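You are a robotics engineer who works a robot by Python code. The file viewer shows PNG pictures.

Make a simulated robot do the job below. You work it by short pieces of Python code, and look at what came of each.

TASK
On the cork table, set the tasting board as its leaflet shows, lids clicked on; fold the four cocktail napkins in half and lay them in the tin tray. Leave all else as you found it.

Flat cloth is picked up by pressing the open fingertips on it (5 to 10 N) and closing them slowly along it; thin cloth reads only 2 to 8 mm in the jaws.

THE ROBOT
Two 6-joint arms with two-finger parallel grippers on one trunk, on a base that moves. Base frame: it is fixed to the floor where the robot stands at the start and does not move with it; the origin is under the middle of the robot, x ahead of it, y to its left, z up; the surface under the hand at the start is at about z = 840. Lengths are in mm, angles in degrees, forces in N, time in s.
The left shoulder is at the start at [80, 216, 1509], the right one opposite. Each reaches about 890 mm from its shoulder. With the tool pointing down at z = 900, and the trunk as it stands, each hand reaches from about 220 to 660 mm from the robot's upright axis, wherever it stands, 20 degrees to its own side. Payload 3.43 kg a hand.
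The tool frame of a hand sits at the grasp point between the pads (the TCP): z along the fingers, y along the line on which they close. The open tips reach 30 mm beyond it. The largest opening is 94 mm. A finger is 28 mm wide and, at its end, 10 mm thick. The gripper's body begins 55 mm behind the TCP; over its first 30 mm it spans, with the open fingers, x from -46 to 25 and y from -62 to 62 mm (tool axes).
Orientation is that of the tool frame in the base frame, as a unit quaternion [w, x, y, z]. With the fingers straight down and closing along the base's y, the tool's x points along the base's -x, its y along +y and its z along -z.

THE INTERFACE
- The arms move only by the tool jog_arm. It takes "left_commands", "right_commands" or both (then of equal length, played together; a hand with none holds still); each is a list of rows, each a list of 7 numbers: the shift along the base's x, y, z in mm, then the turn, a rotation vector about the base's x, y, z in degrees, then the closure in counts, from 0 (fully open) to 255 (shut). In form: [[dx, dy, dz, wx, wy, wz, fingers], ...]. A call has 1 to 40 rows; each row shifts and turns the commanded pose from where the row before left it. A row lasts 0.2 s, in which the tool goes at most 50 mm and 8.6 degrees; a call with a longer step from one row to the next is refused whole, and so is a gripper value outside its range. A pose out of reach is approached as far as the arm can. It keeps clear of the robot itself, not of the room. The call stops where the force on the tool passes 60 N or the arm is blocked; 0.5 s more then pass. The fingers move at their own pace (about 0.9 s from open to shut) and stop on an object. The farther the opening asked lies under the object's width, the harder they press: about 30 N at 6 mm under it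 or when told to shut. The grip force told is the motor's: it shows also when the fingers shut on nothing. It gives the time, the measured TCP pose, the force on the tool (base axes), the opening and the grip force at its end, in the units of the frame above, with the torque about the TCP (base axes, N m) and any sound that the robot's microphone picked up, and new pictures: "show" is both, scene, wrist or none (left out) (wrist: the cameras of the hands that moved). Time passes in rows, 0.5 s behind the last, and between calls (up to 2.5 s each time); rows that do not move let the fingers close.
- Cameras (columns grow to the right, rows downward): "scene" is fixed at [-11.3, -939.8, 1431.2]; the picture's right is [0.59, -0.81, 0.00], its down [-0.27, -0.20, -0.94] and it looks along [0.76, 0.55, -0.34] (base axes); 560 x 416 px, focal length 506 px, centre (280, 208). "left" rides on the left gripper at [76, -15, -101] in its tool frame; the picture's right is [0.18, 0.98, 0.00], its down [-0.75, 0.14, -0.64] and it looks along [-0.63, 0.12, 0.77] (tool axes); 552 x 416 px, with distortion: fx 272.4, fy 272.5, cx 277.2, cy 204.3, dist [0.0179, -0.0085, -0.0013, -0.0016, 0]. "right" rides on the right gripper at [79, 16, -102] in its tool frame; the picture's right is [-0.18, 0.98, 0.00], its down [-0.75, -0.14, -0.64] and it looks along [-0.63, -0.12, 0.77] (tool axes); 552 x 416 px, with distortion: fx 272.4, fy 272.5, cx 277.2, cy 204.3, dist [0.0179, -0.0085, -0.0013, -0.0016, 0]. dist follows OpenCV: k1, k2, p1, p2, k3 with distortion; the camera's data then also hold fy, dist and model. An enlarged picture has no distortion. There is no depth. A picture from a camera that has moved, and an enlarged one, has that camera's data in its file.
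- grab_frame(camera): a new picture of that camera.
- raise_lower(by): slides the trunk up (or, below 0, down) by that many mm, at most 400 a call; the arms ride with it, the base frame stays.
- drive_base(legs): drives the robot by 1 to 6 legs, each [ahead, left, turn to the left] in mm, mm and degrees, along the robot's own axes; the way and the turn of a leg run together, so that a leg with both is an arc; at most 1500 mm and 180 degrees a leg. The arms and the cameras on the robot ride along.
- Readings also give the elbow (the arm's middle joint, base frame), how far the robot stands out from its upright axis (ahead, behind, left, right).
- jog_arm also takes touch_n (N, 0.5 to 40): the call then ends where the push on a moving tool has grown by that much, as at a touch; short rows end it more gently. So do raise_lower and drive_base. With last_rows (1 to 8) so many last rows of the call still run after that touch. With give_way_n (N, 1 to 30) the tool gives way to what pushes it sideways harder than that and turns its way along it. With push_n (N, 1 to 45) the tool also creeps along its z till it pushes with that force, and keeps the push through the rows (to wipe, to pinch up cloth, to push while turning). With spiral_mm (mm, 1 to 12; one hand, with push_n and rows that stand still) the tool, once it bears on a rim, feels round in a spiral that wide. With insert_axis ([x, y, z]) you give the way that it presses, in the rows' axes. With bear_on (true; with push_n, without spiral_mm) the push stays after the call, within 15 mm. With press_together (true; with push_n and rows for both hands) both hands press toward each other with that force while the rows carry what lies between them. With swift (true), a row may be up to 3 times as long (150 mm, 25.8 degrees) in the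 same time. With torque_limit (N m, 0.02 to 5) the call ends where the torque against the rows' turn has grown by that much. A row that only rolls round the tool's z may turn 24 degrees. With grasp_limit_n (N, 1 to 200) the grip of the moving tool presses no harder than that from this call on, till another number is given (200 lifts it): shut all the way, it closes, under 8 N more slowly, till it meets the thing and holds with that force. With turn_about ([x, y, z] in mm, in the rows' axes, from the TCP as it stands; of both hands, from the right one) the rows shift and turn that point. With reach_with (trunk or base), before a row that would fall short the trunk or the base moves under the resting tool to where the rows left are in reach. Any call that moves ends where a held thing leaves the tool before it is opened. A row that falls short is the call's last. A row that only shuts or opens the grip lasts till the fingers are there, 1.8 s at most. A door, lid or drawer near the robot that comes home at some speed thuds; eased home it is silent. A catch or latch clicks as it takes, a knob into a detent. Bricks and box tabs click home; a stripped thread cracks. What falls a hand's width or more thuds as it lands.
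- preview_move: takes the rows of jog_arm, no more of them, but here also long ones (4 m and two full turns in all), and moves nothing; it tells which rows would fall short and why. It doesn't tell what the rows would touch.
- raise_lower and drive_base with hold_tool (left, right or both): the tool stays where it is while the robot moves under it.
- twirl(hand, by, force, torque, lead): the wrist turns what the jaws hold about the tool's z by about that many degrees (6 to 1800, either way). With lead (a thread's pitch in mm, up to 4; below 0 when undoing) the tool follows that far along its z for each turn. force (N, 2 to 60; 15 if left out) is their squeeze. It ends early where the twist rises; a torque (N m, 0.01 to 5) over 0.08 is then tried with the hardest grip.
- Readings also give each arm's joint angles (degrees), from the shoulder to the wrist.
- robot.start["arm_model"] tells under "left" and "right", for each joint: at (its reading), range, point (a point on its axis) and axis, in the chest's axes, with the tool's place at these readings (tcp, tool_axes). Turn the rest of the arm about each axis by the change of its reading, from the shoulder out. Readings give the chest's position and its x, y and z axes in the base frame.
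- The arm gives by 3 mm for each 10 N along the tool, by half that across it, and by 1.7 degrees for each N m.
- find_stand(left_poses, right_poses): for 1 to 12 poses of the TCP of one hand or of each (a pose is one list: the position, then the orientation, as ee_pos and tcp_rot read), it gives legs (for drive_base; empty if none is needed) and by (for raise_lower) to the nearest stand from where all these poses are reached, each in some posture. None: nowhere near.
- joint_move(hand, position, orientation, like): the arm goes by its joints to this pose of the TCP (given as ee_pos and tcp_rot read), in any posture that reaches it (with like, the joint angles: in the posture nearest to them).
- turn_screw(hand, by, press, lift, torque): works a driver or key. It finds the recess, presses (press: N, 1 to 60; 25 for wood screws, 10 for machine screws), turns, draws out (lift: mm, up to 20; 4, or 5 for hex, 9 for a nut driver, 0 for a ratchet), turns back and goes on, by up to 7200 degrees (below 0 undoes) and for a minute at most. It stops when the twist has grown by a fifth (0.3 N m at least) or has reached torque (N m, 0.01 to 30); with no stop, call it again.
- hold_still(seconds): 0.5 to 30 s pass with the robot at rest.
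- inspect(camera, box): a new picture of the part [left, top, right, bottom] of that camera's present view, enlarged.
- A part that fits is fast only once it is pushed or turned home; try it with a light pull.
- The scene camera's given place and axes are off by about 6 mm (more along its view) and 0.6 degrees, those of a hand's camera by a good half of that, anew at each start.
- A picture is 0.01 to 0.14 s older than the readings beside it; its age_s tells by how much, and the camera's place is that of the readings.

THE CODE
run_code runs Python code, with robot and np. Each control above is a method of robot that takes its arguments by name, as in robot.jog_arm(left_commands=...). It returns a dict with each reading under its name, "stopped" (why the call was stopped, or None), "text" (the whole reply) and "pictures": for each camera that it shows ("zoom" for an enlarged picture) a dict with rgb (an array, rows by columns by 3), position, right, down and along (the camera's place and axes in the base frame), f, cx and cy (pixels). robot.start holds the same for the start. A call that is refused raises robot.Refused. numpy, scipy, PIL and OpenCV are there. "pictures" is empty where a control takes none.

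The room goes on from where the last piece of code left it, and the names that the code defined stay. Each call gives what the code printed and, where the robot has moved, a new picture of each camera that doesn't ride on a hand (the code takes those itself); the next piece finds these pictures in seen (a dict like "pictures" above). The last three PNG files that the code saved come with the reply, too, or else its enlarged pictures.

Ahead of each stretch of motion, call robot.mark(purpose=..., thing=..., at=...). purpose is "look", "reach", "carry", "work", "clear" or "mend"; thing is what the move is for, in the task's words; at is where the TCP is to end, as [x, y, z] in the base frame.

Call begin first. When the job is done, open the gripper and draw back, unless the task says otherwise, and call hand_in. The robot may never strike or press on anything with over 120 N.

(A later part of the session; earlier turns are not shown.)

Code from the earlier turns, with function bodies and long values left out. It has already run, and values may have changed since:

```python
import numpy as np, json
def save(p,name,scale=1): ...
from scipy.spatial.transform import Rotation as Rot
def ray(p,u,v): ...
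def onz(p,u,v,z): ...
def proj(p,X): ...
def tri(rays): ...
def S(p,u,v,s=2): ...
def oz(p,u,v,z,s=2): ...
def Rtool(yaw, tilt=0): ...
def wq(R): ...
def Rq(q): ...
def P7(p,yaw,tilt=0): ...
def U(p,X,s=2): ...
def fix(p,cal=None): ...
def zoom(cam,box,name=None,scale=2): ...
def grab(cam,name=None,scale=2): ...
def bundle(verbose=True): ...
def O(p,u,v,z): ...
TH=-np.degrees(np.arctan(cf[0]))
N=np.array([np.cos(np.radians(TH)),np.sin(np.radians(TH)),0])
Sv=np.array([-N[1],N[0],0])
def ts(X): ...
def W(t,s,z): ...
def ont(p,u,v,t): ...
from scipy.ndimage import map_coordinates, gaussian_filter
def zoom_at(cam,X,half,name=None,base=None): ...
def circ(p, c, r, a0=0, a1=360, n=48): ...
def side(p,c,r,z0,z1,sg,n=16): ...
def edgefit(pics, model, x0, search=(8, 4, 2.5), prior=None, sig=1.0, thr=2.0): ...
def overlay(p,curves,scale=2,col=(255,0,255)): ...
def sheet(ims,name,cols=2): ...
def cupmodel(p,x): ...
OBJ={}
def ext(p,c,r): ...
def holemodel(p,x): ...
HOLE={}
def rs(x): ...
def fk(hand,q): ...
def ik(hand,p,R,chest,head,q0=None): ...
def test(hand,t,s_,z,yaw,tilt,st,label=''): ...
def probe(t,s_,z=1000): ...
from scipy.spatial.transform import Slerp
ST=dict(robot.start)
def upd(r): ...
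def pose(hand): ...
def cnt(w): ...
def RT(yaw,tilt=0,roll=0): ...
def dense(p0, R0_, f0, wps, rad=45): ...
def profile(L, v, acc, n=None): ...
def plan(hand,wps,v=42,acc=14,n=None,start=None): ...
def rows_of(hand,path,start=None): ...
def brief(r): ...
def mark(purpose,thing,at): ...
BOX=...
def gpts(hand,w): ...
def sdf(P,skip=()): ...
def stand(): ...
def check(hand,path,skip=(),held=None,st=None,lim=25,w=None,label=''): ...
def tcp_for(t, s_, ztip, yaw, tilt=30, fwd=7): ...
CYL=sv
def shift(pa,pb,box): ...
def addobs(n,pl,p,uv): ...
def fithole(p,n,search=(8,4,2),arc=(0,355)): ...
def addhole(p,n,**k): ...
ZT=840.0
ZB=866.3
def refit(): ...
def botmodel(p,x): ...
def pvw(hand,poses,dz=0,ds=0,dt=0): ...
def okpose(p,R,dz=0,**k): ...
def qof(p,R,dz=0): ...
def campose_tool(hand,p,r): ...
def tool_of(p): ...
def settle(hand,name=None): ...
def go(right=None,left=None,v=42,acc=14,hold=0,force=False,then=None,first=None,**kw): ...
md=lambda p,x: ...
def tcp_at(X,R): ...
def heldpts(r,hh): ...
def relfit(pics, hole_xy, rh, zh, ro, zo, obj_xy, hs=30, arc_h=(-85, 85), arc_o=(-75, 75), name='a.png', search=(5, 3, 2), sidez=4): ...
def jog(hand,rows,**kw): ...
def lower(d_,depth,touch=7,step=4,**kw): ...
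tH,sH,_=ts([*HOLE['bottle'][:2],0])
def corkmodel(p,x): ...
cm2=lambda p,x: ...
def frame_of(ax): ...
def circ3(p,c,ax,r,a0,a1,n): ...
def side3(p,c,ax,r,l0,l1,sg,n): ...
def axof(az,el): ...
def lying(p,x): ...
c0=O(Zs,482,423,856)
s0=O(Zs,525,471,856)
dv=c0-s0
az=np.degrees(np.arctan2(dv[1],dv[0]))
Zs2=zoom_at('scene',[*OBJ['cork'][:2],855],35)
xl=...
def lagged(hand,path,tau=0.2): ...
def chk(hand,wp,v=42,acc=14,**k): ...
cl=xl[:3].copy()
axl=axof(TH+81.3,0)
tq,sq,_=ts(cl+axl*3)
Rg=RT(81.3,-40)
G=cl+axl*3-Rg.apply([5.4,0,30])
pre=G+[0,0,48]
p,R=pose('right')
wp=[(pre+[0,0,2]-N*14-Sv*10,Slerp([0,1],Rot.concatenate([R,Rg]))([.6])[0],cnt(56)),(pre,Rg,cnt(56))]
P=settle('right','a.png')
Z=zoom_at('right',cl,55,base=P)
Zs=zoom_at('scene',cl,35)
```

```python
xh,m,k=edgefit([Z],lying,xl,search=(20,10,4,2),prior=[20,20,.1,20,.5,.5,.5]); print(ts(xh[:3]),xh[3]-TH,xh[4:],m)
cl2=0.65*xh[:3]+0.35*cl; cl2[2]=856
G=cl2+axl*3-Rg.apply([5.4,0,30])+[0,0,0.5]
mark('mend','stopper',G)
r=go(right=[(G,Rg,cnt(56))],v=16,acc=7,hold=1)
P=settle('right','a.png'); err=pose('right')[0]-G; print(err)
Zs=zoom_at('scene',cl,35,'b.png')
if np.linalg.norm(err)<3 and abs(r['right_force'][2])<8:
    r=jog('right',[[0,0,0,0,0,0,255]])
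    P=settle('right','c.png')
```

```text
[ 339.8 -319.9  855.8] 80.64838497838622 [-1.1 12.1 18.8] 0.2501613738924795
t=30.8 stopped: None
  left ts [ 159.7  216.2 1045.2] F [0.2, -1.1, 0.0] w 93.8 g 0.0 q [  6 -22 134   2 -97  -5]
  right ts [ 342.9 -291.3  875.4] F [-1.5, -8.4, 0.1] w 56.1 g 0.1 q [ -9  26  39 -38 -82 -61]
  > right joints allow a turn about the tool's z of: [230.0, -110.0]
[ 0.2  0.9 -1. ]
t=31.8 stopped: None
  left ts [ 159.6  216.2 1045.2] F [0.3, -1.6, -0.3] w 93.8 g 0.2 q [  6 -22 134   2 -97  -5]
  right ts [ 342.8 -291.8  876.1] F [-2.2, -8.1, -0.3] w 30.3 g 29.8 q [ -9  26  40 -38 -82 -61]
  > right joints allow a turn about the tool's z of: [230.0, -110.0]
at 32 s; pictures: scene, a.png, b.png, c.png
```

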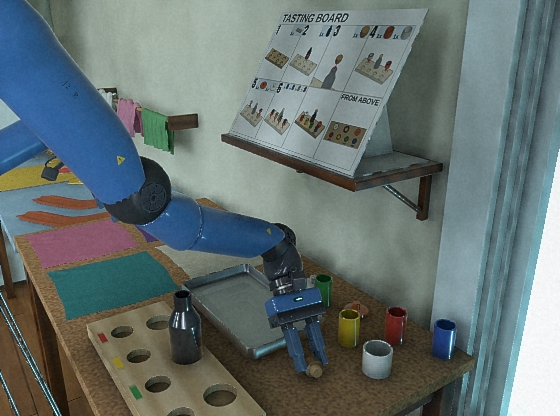

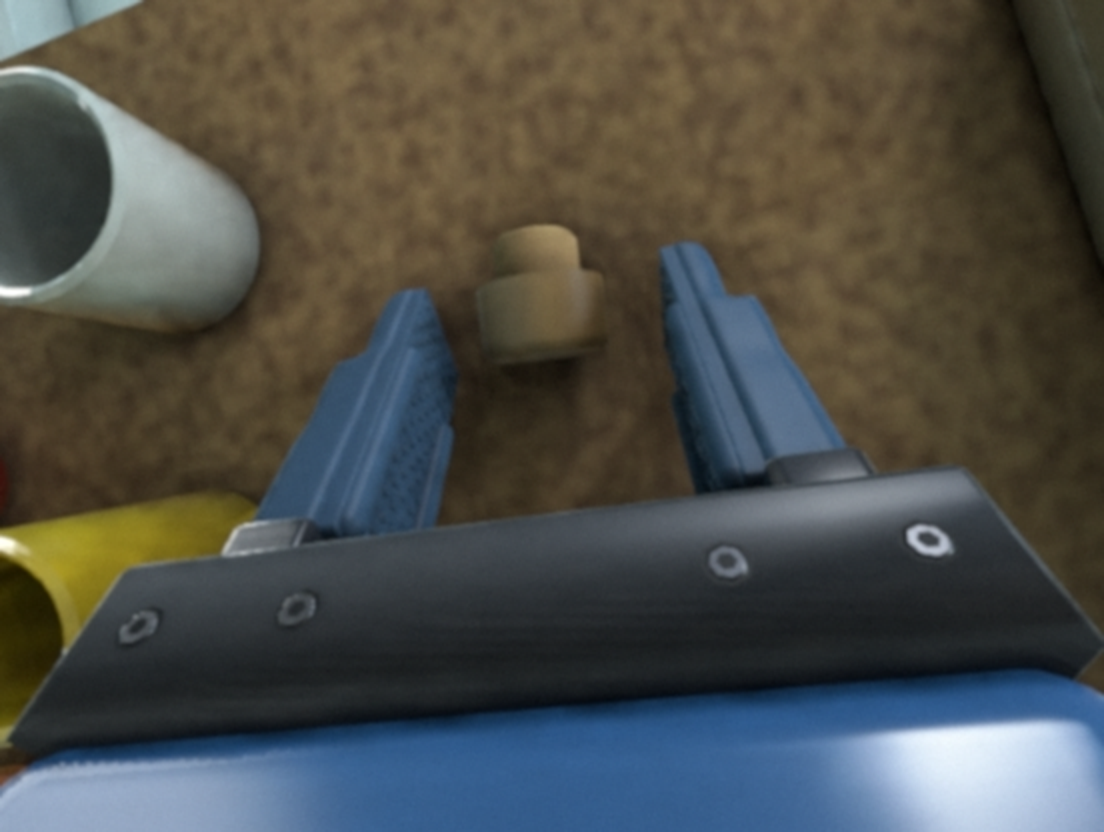

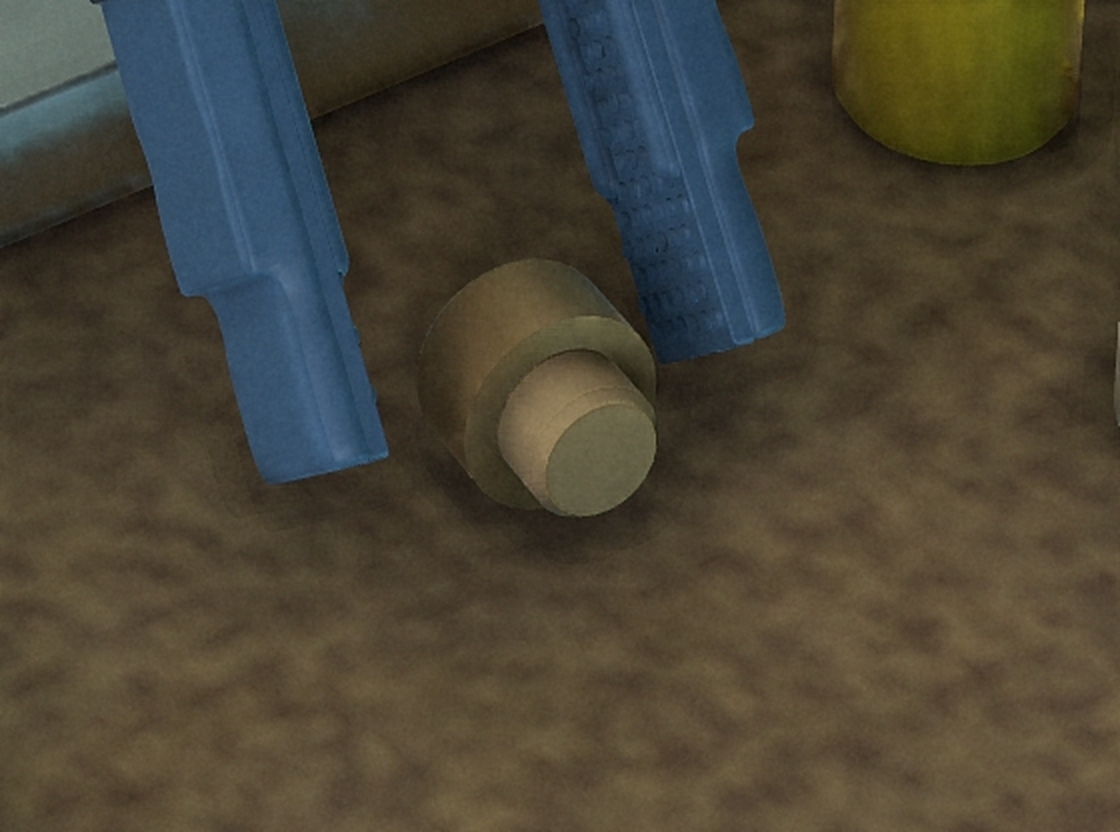

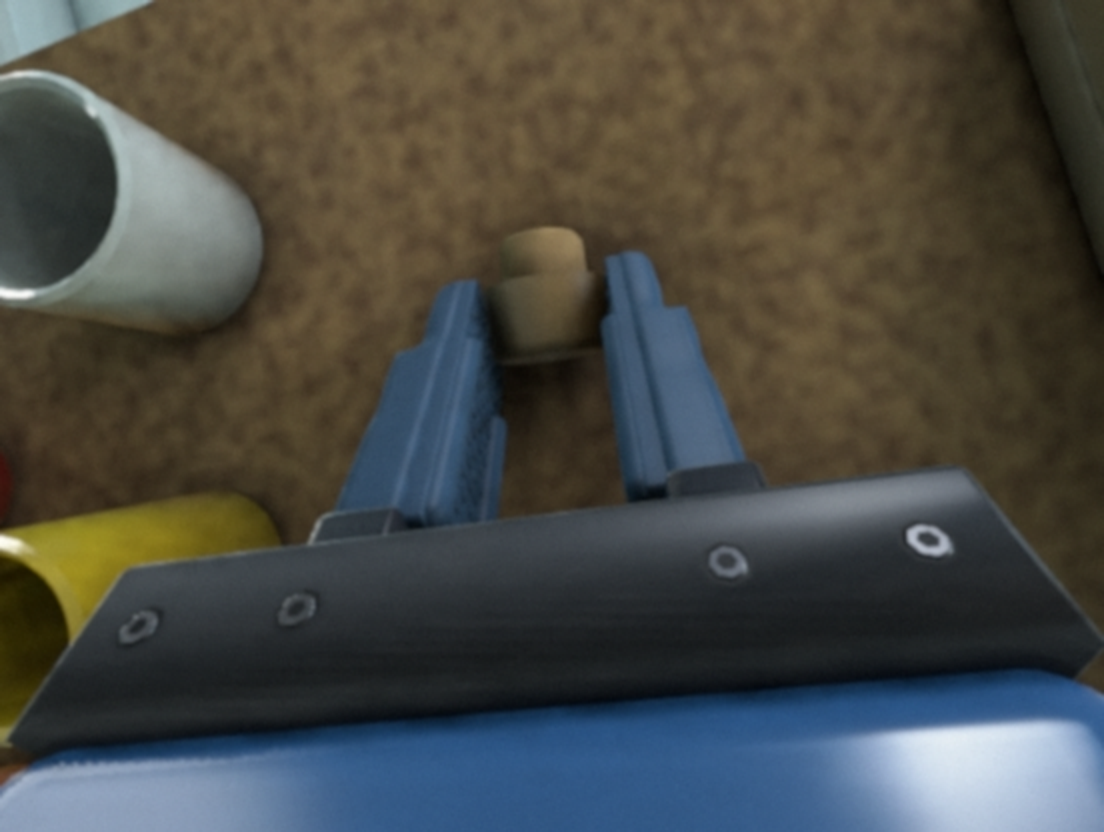

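```python
Z=zoom_at('right',cl,55,base=P)
lm=lambda p,x:[circ3(p,np.array(x[:3]),axof(x[3],x[4]),16,-55,55,24),circ3(p,np.array(x[:3])-axof(x[3],x[4])*12.2,axof(x[3],x[4]),9.6,-80,80,24),side3(p,np.array(x[:3]),axof(x[3],x[4]),10.9,-9,-3,1,6),side3(p,np.array(x[:3]),axof(x[3],x[4]),10.9,-9,-3,-1,6)]
xh2,m,k=edgefit([Z],lm,[*xh[:3],TH+81.3,0],search=(10,4,2),prior=[20,20,.1,.3,.3]); p,R=pose('right')
HELD=R.inv().apply(xh2[:3]-p); UP=R.inv().apply(axl); print(HELD,UP.round(3).tolist(),m); HELD[1]=0; UP=np.array([-np.sin(np.radians(50)),0,-np.cos(np.radians(50))])
HELD=HELD-UP*12.2   # end of the stem
Rh=RT(5,50); ZN=986.5; T=tcp_at([*HOLE['bottle'][:2],ZN+9],Rh); print(ts(T))
sl=Slerp([0,1],Rot.concatenate([R,Rh]))
wp=[(p+[0,0,45]-N*6,sl([.06])[0],255,25),(W(240,-280,1005),sl([.6])[0],255,60),(T+[0,0,24]-Sv*22+N*8,Rh,255,22),(T,Rh,255)]
chk('right',wp,skip=('cork',),held=heldpts(11,28),w=31,label='carry',lim=30)
print(robot.preview_move(right_commands=rows_of('right',plan('right',wp)))['text'])
```

```text
[ 8.2  1.3 33.2] [-0.765, -0.0, -0.644] 0.2521890525293457
[ 147.3 -171.2 1035.3]
carry n 20 ikerr 0 qmin [-31 -43  43 -38 -94 -66] qmax [  6  25 134   4 -43  39] | bottle/held 8@19, table/tip 10@0, table/held 11@0, bottle/tip 18@19, table/finger 26@0, trayR/body 27@0
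carry lag n 23 ikerr 0 qmin [-30 -42  41 -38 -94 -65] qmax [  6  25 134   4 -44  38] | table/tip 7@0, table/held 8@0, bottle/held 9@22, bottle/tip 18@22, table/finger 22@0, trayR/body 23@0
every row is in reach
at 32 s; pictures: scene, 217_zoom.png
```

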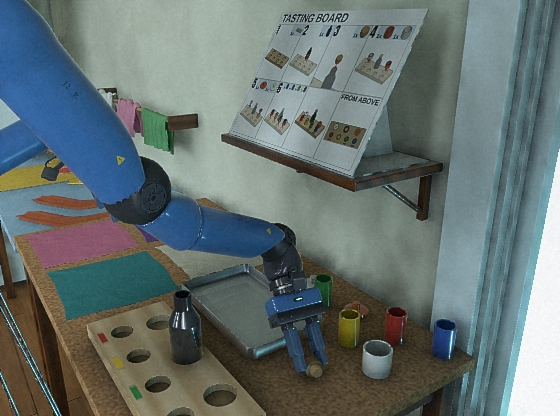

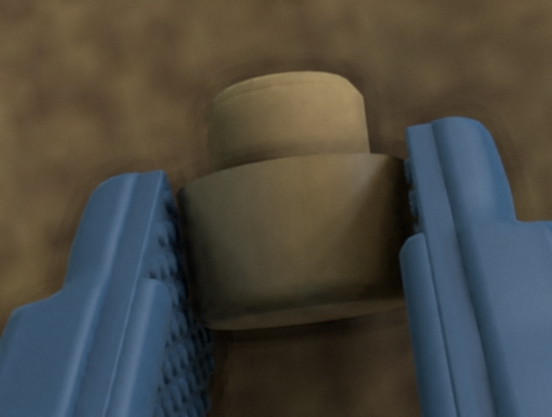

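```python
mark('carry','stopper',T-[0,0,21])
r=go(right=wp,hold=1)
P=settle('right'); p,R=pose('right'); print(ts(p),ts(T),np.degrees((R*Rh.inv()).as_rotvec()))
Z=zoom_at('right',[*HOLE['bottle'][:2],997],55,'a.png',base=P); Zs=zoom_at('scene',[*HOLE['bottle'][:2],997],35,'b.png')
```

```text
t=36.5 stopped: None
  left ts [ 159.4  216.2 1045.3] F [-0.3, -1.0, 0.6] w 93.8 g 0.2 q [  6 -22 134   2 -97  -5]
  right ts [ 145.6 -170.9 1035.3] F [0.3, 2.1, -0.7] w 29.9 g 30.0 q [-31 -42 130 -29 -44  39]
  > right joints allow a turn about the tool's z of: [130.0, -210.0]
[ 146.7 -171.3 1034. ] [ 147.3 -171.2 1035.3] [ 0.  -0.3  0.2]
at 36 s; pictures: scene, a.png, b.png
```

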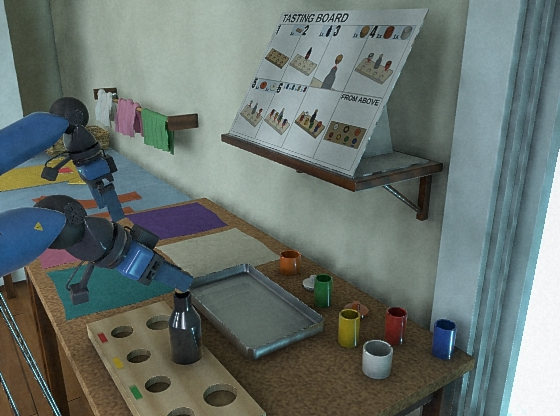

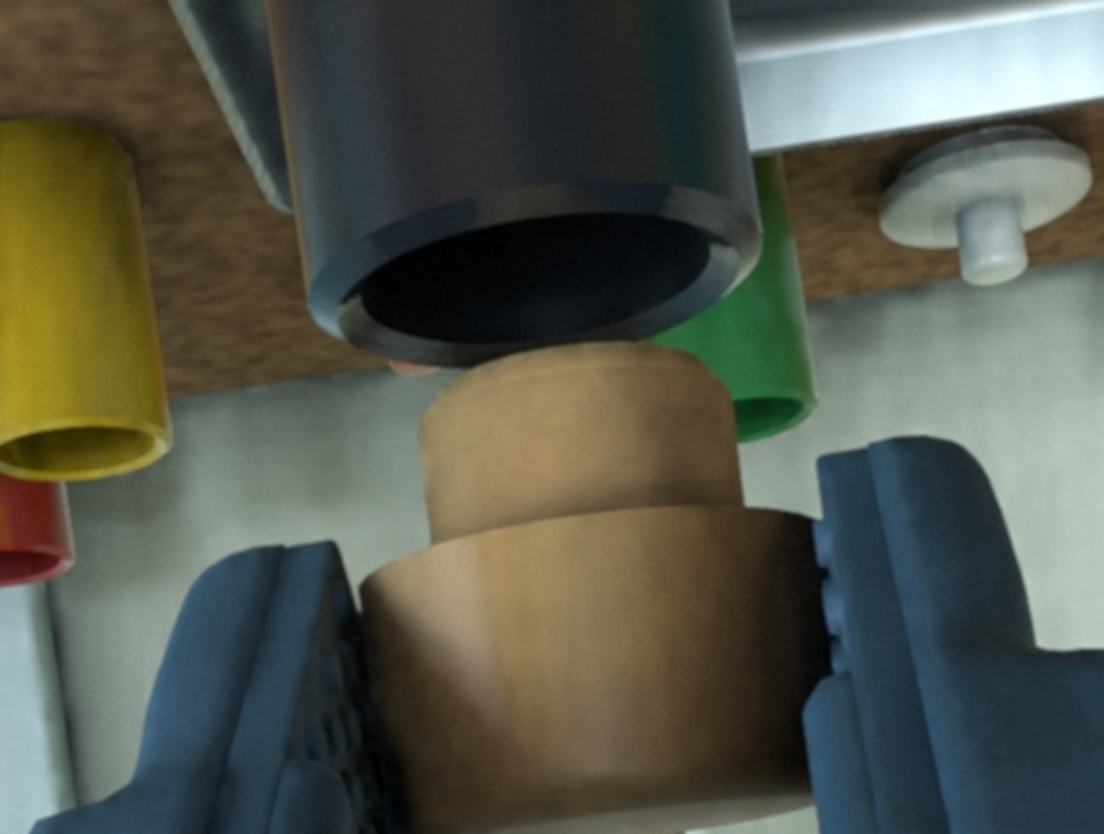

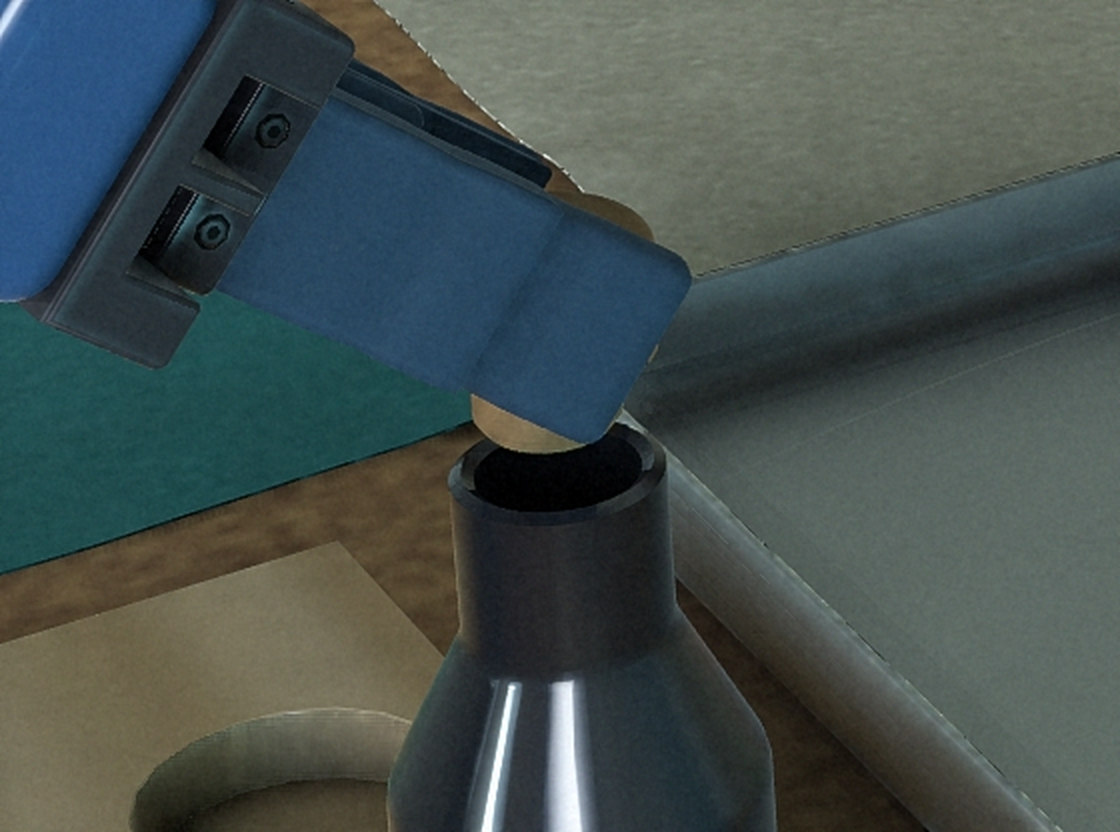

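```python
pics=[Zs,Z]; ids={id(p_['rgb']):k for k,p_ in enumerate(pics)}
def md(p,x):
    k=ids[id(p['rgb'])]; nc=np.r_[x[6+2*k:8+2*k],ZN]; e_=nc+x[:3]; ax=np.array([x[3],x[4],1.]); ax/=np.linalg.norm(ax); c=e_+ax*12.2
    cv=[side(p,nc[:2],15.4,ZN-20,ZN-2,1,10),side(p,nc[:2],15.4,ZN-20,ZN-2,-1,10),circ(p,[*nc[:2],ZN+x[5]],12,-70,70,24)]
    if k==0: cv+=[circ3(p,e_+ax*1.3,ax,10.8,-80,30,16)]
    else: cv+=[circ3(p,e_+ax*1.3,ax,10.8,-80,80,24),side3(p,c,ax,10.8,-9,-4,1,6),side3(p,c,ax,10.8,-9,-4,-1,6),circ3(p,c,ax,16,-70,70,24),circ3(p,c+ax*16,ax,15.6,-45,45,16)]
    return cv
B=p+R.apply(HELD); h0=HOLE['bottle'][:2]
x,m,k=edgefit(pics,md,[*(B-[*h0,ZN]),0,0,0,*h0,*h0],search=(14,8,4,2),prior=[9,9,9,.1,.1,1,5,5,5,5])
print('offset',x[:3]@N,x[:3]@Sv,x[2],'lean',np.degrees(np.r_[x[3:5],0]@N),np.degrees(np.r_[x[3:5],0]@Sv),x[5],ts([*x[6:8],0]),ts([*x[8:10],0]),m)
sheet([overlay(p_,md(fix(p_),x),1.5) for p_ in pics],'a.png')
```

```text
offset 0.8510641927966225 1.3328866191621689 8.710205947463617 lean 0.31524247189203664 -1.2429973043383218 1.5465301006341527 [ 166.2 -168.8    0. ] [ 168.  -169.4    0. ] 0.3329020094184945
at 36 s; pictures: a.png
```

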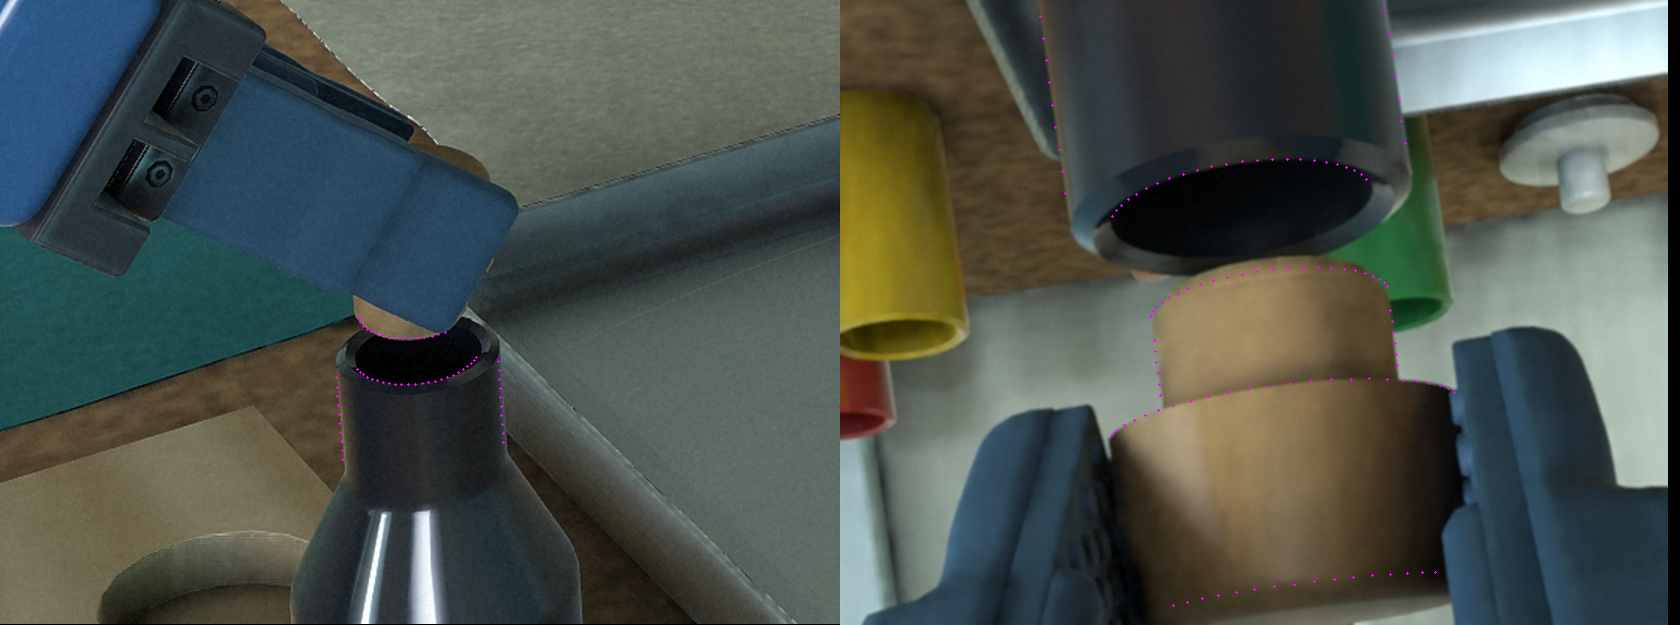

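```python
d_=N*0.7+Sv*1.2
z0=pose('right')[0][2]; mark('carry','stopper',pose('right')[0]-[0,0,20])
r=lower(d_,24,touch=9)
P=settle('right'); print('down',z0-pose('right')[0][2])
Z=zoom_at('right',[*HOLE['bottle'][:2],987],55,'a.png',base=P); Zs=zoom_at('scene',[*HOLE['bottle'][:2],987],35,'b.png')
```

```text
t=38.4 stopped: stopped in row 6 (right hand): the force on the tool changed by as much as was asked; the commanded pose now lies on the row's line, as far along as the tool got
  left ts [ 159.6  216.1 1045.1] F [-0.1, -1.1, -0.2] w 93.8 g 0.1 q [  6 -22 134   2 -97  -5]
  right ts [ 145.6 -171.6 1016.9] F [-1.0, -0.3, 1.7] w 29.9 g 30.1 q [-31 -42 127 -31 -42  41]
  > right joints allow a turn about the tool's z of: [130.0, -210.0]
  > stopped in row 6 (right hand): the force on the tool changed by as much as was asked; the commanded pose now lies on the row's line, as far along as the tool got
down 18.25728766664372
at 38 s; pictures: scene, a.png, b.png
```

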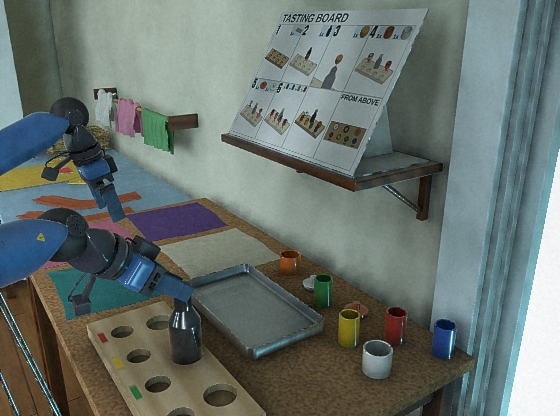

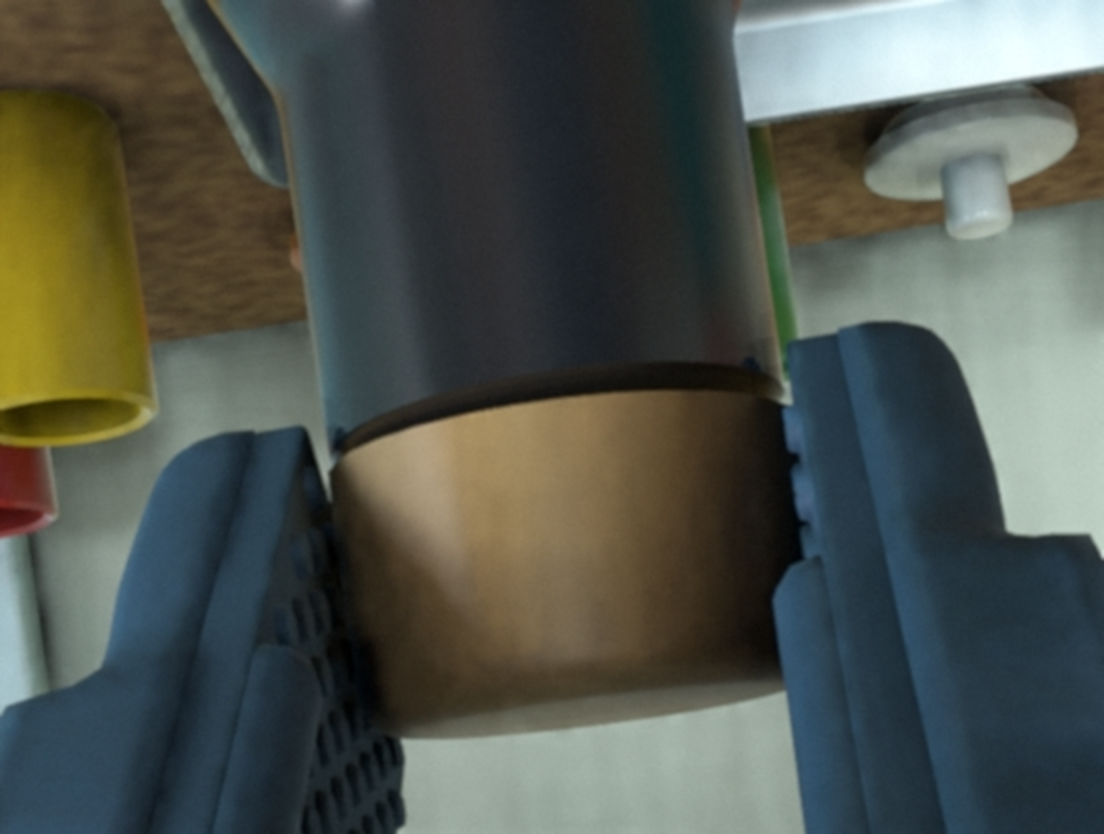

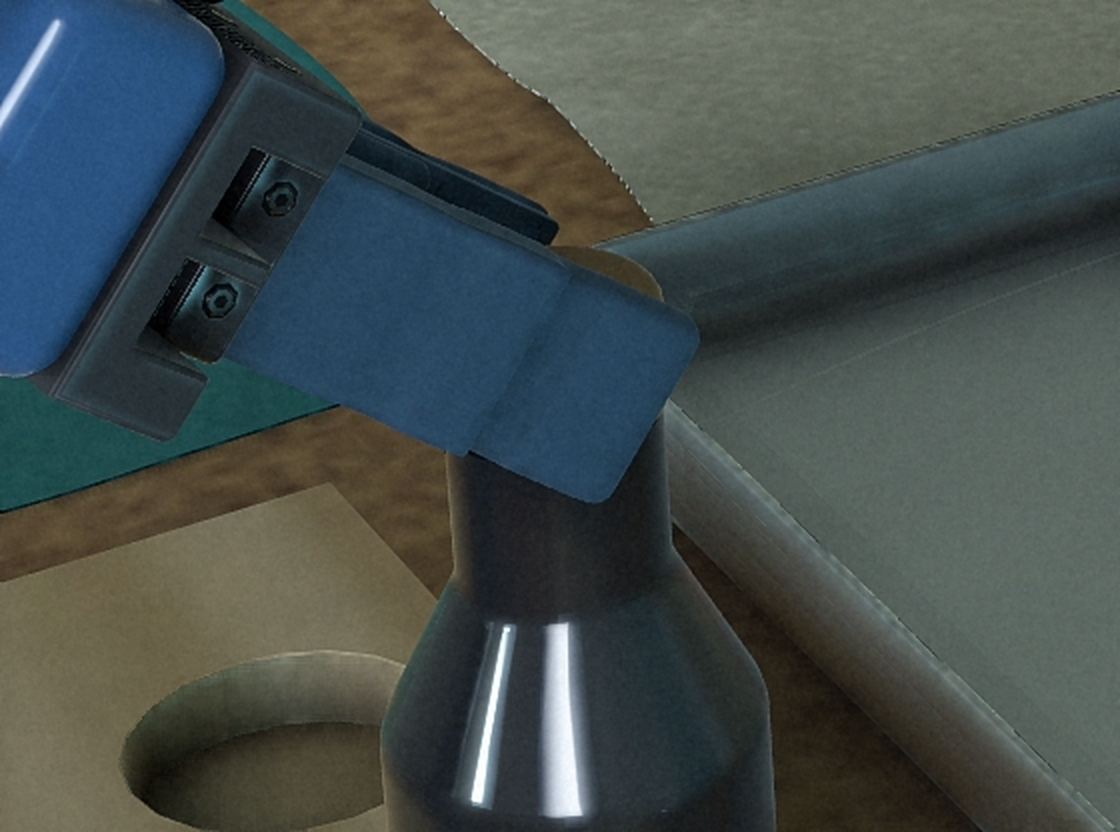

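```python
mark('work','stopper',pose('right')[0]-[0,0,2])
ch,_=stand(); rad=pose('right')[0]-np.array(ST['right_elbow']); rad[2]=0; rad/=np.linalg.norm(rad)
st_=np.r_[-rad[:2]*0.5,-2.0]
r=jog('right',[[*st_,0,0,0,255]]*3+[[0,0,0,0,0,0,255]]*2,touch_n=25)
P=settle('right'); print('down',z0-pose('right')[0][2],ts(pose('right')[0]))
Z=zoom_at('right',[*HOLE['bottle'][:2],987],55,'a.png',base=P); Zs=zoom_at('scene',[*HOLE['bottle'][:2],930],55,'b.png')
```

```text
t=39.6 stopped: None
  left ts [ 159.3  216.5 1045. ] F [-0.9, -0.8, -0.1] w 93.8 g 0.1 q [  6 -22 134   2 -97  -5]
  right ts [ 144.7 -171.8 1015.2] F [2.0, 0.1, 12.1] w 30.3 g 29.8 q [-31 -42 126 -32 -40  43]
  > right joints allow a turn about the tool's z of: [130.0, -210.0]
  > heard: snap
down 19.913591911169533 [ 145.9 -172.4 1014.1]
at 40 s; pictures: scene, a.png, b.png
```

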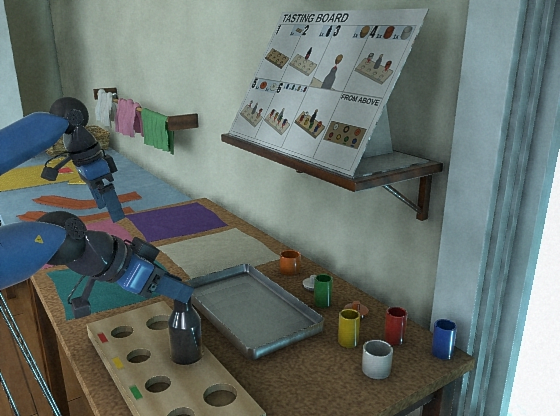

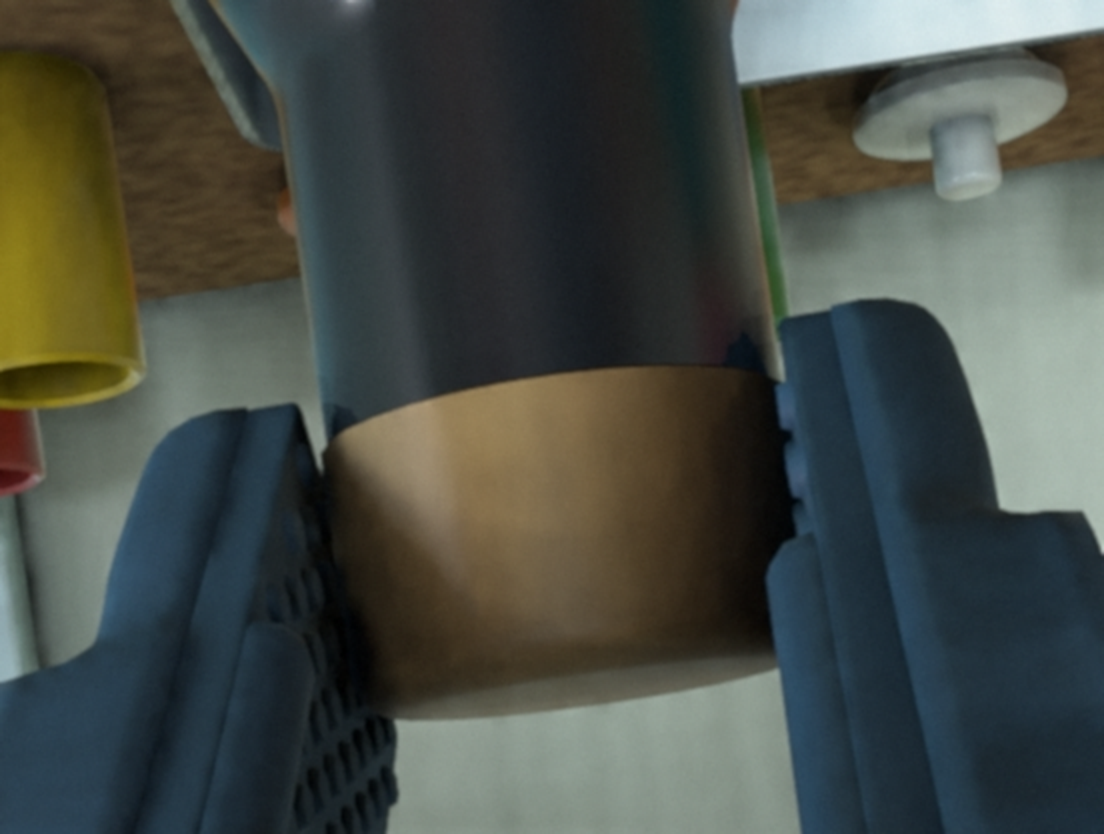

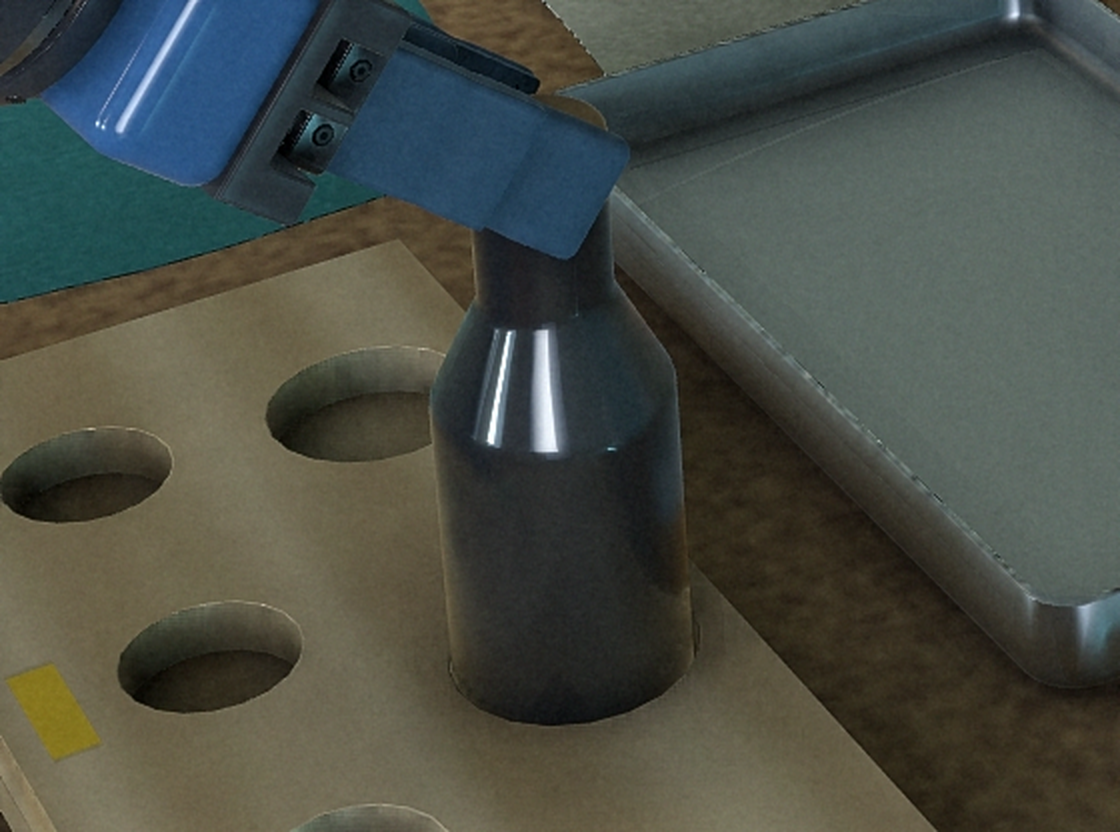

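```python
mark('work','stopper',pose('right')[0]+[0,0,3])
r=jog('right',[[rad[0]*.75,rad[1]*.75,4,0,0,0,255],[rad[0]*.75,rad[1]*.75,3.5,0,0,0,255]])
P=settle('right'); print('down',z0-pose('right')[0][2],ts(pose('right')[0]))
Z=zoom_at('right',[*HOLE['bottle'][:2],987],55,'a.png',base=P); Zs=zoom_at('scene',[*HOLE['bottle'][:2],930],55,'b.png')
```

```text
t=40.5 stopped: None
  left ts [ 159.6  216.1 1045.5] F [-0.7, -1.2, 0.2] w 93.8 g 0.1 q [  6 -22 134   2 -97  -5]
  right ts [ 144.8 -172.5 1016.9] F [0.2, 1.0, -2.8] w 29.9 g 30.3 q [-31 -42 127 -30 -42  41]
  > right joints allow a turn about the tool's z of: [130.0, -210.0]
down 18.153501636545798 [ 146.  -173.  1015.8]
at 40 s; pictures: scene, a.png, b.png
```

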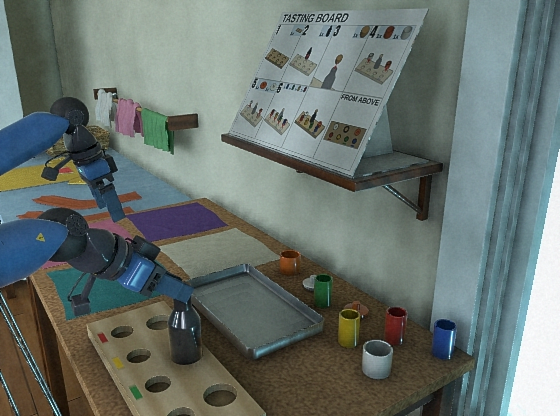

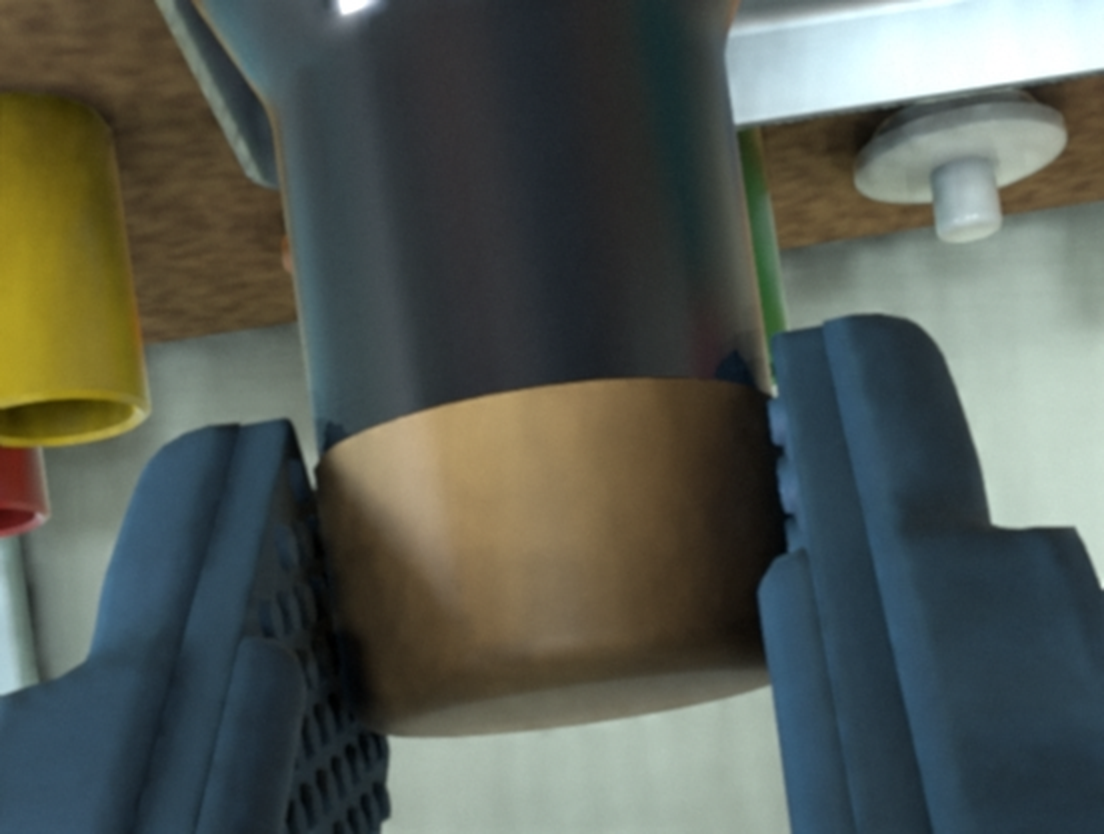

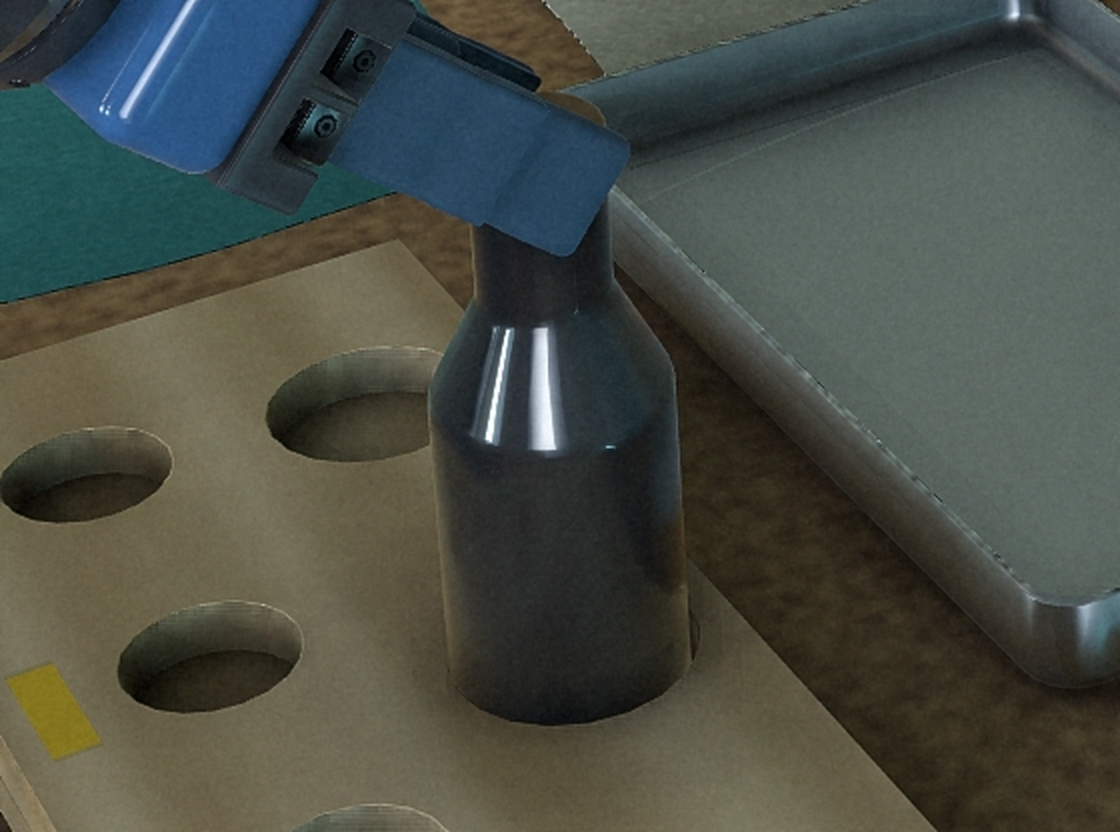

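```python
del CYL['cork']; CYL['bottle'][2]=(tH,sH,16,950,1005)
def objts(n): return ts([*OBJ[n][:2],0])[:2]
def grasp_pose(n,ztip,yaw,tilt=30,fwd=7,back=36,up=42):
    t,s_=objts(n); G=tcp_for(t,s_,ztip,yaw,tilt,fwd); Rg=RT(yaw,tilt); fw=RT(yaw,0).apply([-1,0,0]); return G,Rg,G-fw*back+[0,0,up]
def look_cup(n,name='a.png'):
    P=settle('right'); c=[*OBJ[n][:2],ZT+OBJ[n][3]/2]; Z=zoom_at('right',c,95,base=P); Zs=zoom_at('scene',c,35)
    pr=[50,50,.15,.4]
    xs,m1,_=edgefit([Zs],cupmodel,OBJ[n],search=(6,3,2),prior=pr); xh,m2,_=edgefit([Z],cupmodel,OBJ[n],search=(10,5,2),prior=pr)
    print(n,'was',objts(n),'scene',ts([*xs[:2],0])[:2],round(m1,2),'hand',ts([*xh[:2],0])[:2],xh[2:],round(m2,2))
    sheet([overlay(Zs,cupmodel(fix(Zs),xs),1.5),overlay(Z,cupmodel(fix(Z),xh),1.5)],name); return xs,xh
G,Rg,pre=grasp_pose('white',864,-14)
p,R=pose('right')
mark('clear','stopper',p+[0,0,45])
r=jog('right',[[0,0,0,0,0,0,cnt(56)]]); settle('right'); p,R=pose('right')
wp=[(p+[0,0,50]-N*10,RT(4,44),cnt(56),25),(W(235,-285,1040),RT(-8,32),cnt(70),70),(pre,Rg,cnt(76))]
chk('right',wp,label='to white',lim=25)
mark('reach','white pot',G)
r=go(right=wp,hold=1)
xs,xh=look_cup('white')
```

```text
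t=41.2 stopped: None
  left ts [ 159.4  216.2 1045.3] F [-0.6, -1.3, -0.3] w 93.8 g 0.0 q [  6 -22 134   2 -97  -5]
  right ts [ 144.6 -171.8 1018.5] F [0.0, 1.1, -1.3] w 56.1 g 0.1 q [-31 -42 127 -30 -42  41]
  > right joints allow a turn about the tool's z of: [130.0, -210.0]
to white n 13 ikerr 0 qmin [-31 -42  80 -28 -74  -1] qmax [ 14   9 138   0 -44  39] | bottle/tip 11@0, bottle/finger 19@0
to white lag n 16 ikerr 0 qmin [-30 -42  81 -29 -72   0] qmax [ 14   9 136   0 -43  39] | bottle/tip 11@0, bottle/finger 17@0
t=44.2 stopped: None
  left ts [ 159.6  216.1 1045.2] F [-0.1, -0.6, -0.3] w 93.8 g 0.0 q [  6 -22 134   2 -97  -5]
  right ts [ 402.3 -354.6  939.3] F [1.2, -0.1, 0.9] w 76.2 g 0.0 q [ 14   9  81   0 -60   1]
  > right joints allow a turn about the tool's z of: [170.0, -170.0]
white was [ 444.7 -364.9] scene [ 444.6 -364.9] 0.23 hand [ 444.1 -367. ] [26.  44.1] 0.24
at 44 s; pictures: scene, a.png
```

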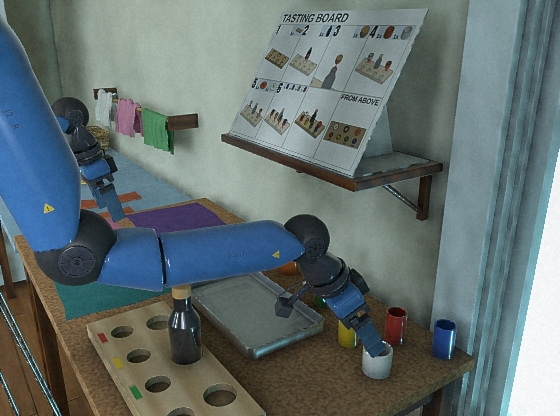

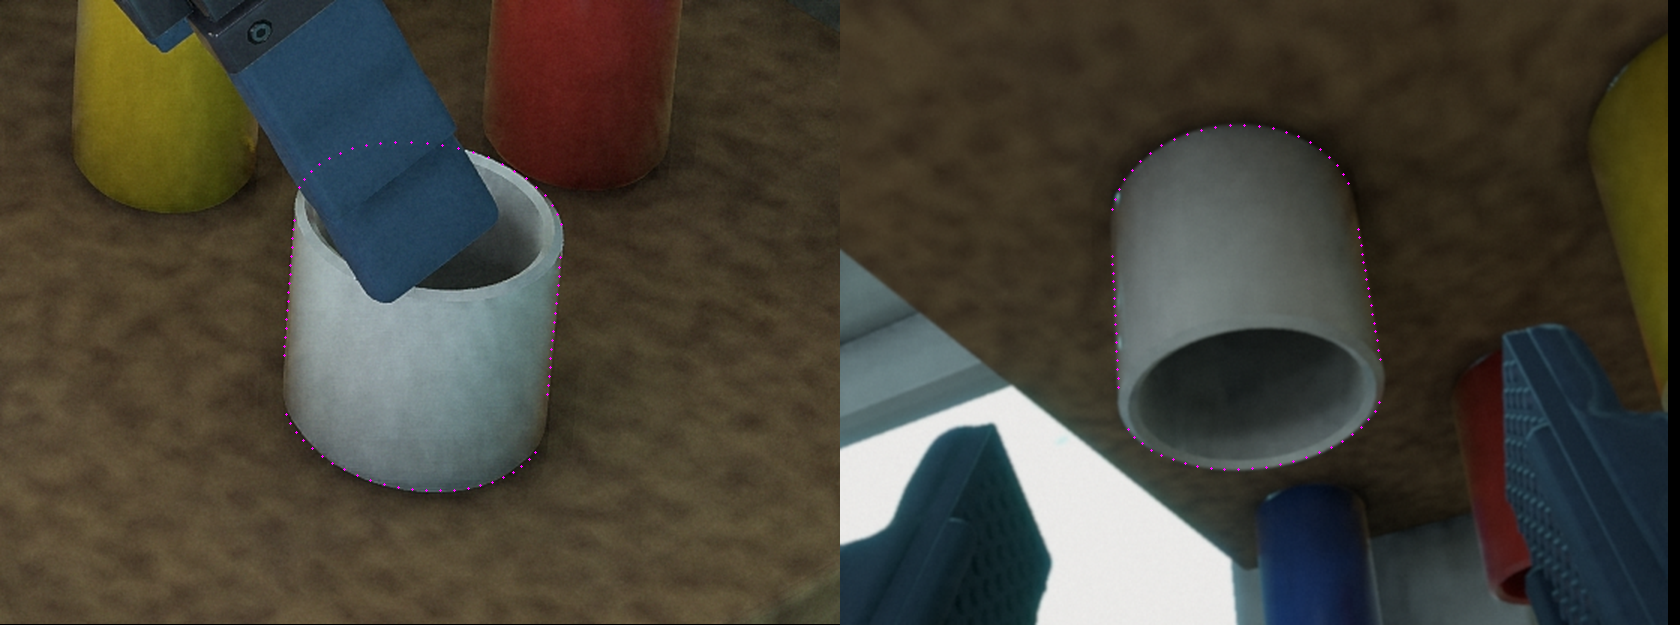

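```python
def grip(n,G,Rg,w,thing,wexp):
    mark('reach',thing,G)
    r=go(right=[(G,Rg,cnt(w))],v=20,acc=9,hold=1); settle('right'); err=pose('right')[0]-G
    if np.linalg.norm(err)>3.5 or r['stopped']: raise RuntimeError(f'did not arrive {err}')
    r=jog('right',[[0,0,0,0,0,0,255]]); P=settle('right')
    if abs(r['right_gripper_width']-wexp)>4: raise RuntimeError('bad width')
    return P
def held_cup(n,P,name='b.png'):
    global HELD,UP
    r_=OBJ[n][2]; Z=zoom_at('right',[*OBJ[n][:2],ZT+20],95,base=P)
    md=lambda p,x:[circ(p,[*x[:2],ZT],r_,-75,75,30),side(p,x[:2],r_,ZT+4,ZT+20,1,8),side(p,x[:2],r_,ZT+4,ZT+20,-1,8),circ(p,[*x[:2],ZT+x[2]],r_-.3,125,235,20)]
    x,m,_=edgefit([Z],md,[*OBJ[n][:2],OBJ[n][3]-.5],search=(8,4,2),prior=[50,50,.5]); overlay(Z,md(fix(Z),x),1.5).save(name)
    p,R=pose('right'); HELD=R.inv().apply(np.r_[x[:2],ZT]-p); UP=R.inv().apply([0,0,1]); print('held',HELD,'at',ts([*x[:2],0])[:2],round(m,2)); HELD[1]=0.3
def upright(yaw):
    R=RT(yaw,30); u_=R.apply(UP); ax=np.cross(u_,[0,0,1]); return Rot.from_rotvec(ax)*R
OBJ['white'][:2]=0.3*xs[:2]+0.7*xh[:2]
G,Rg,pre=grasp_pose('white',864,-14)
P=grip('white',G,Rg,76,'white pot',51)
held_cup('white',P)
p,R=pose('right'); Rh=upright(16); T=tcp_at([*HOLE['white'][:2],ZB+7],Rh)
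wp=[(p+[0,0,50]-N*8,R,255,25),(W(350,-260,958),RT(-3,30),255,60),(W(335,-70,958),RT(12,30),255,70),(T+[0,0,18]+N*18+Sv*3,Rh,255,16),(T,Rh,255)]
chk('right',wp,skip=('white',),held=heldpts(26,45),w=52,label='carry',lim=28)
```

```text
t=45.8 stopped: None
  left ts [ 159.6  216.2 1045.2] F [0.1, -0.4, 0.1] w 93.8 g 0.0 q [  6 -22 134   2 -97  -5]
  right ts [ 436.4 -364.7  896.6] F [2.8, -0.3, 0.7] w 76.2 g 0.1 q [ 14  17  62  -1 -49   1]
  > right joints allow a turn about the tool's z of: [170.0, -170.0]
t=47.0 stopped: None
  left ts [ 159.5  216.2 1045.2] F [-0.3, -0.5, 0.1] w 93.8 g 0.0 q [  6 -22 134   2 -97  -5]
  right ts [ 436.  -364.3  896.8] F [2.5, -0.2, 0.1] w 51.0 g 30.3 q [ 14  17  62  -1 -49   1]
  > right joints allow a turn about the tool's z of: [170.0, -170.0]
held [22.2  0.3 53.5] at [ 444.1 -365.8] 0.3
carry n 17 ikerr 0 qmin [-46 -20  64 -17 -66   0] qmax [ 14  16 110   0 -50  34] | table/held 6@0, board/held 7@16, bottle/cam 11@8, trayN/held 26@12
carry lag n 20 ikerr 0 qmin [-46 -20  63 -17 -66   0] qmax [ 14  17 109   0 -50  34] | table/held 3@0, board/held 7@19, bottle/cam 10@9, trayN/held 26@13, table/tip 27@0
at 47 s; pictures: scene, b.png
```

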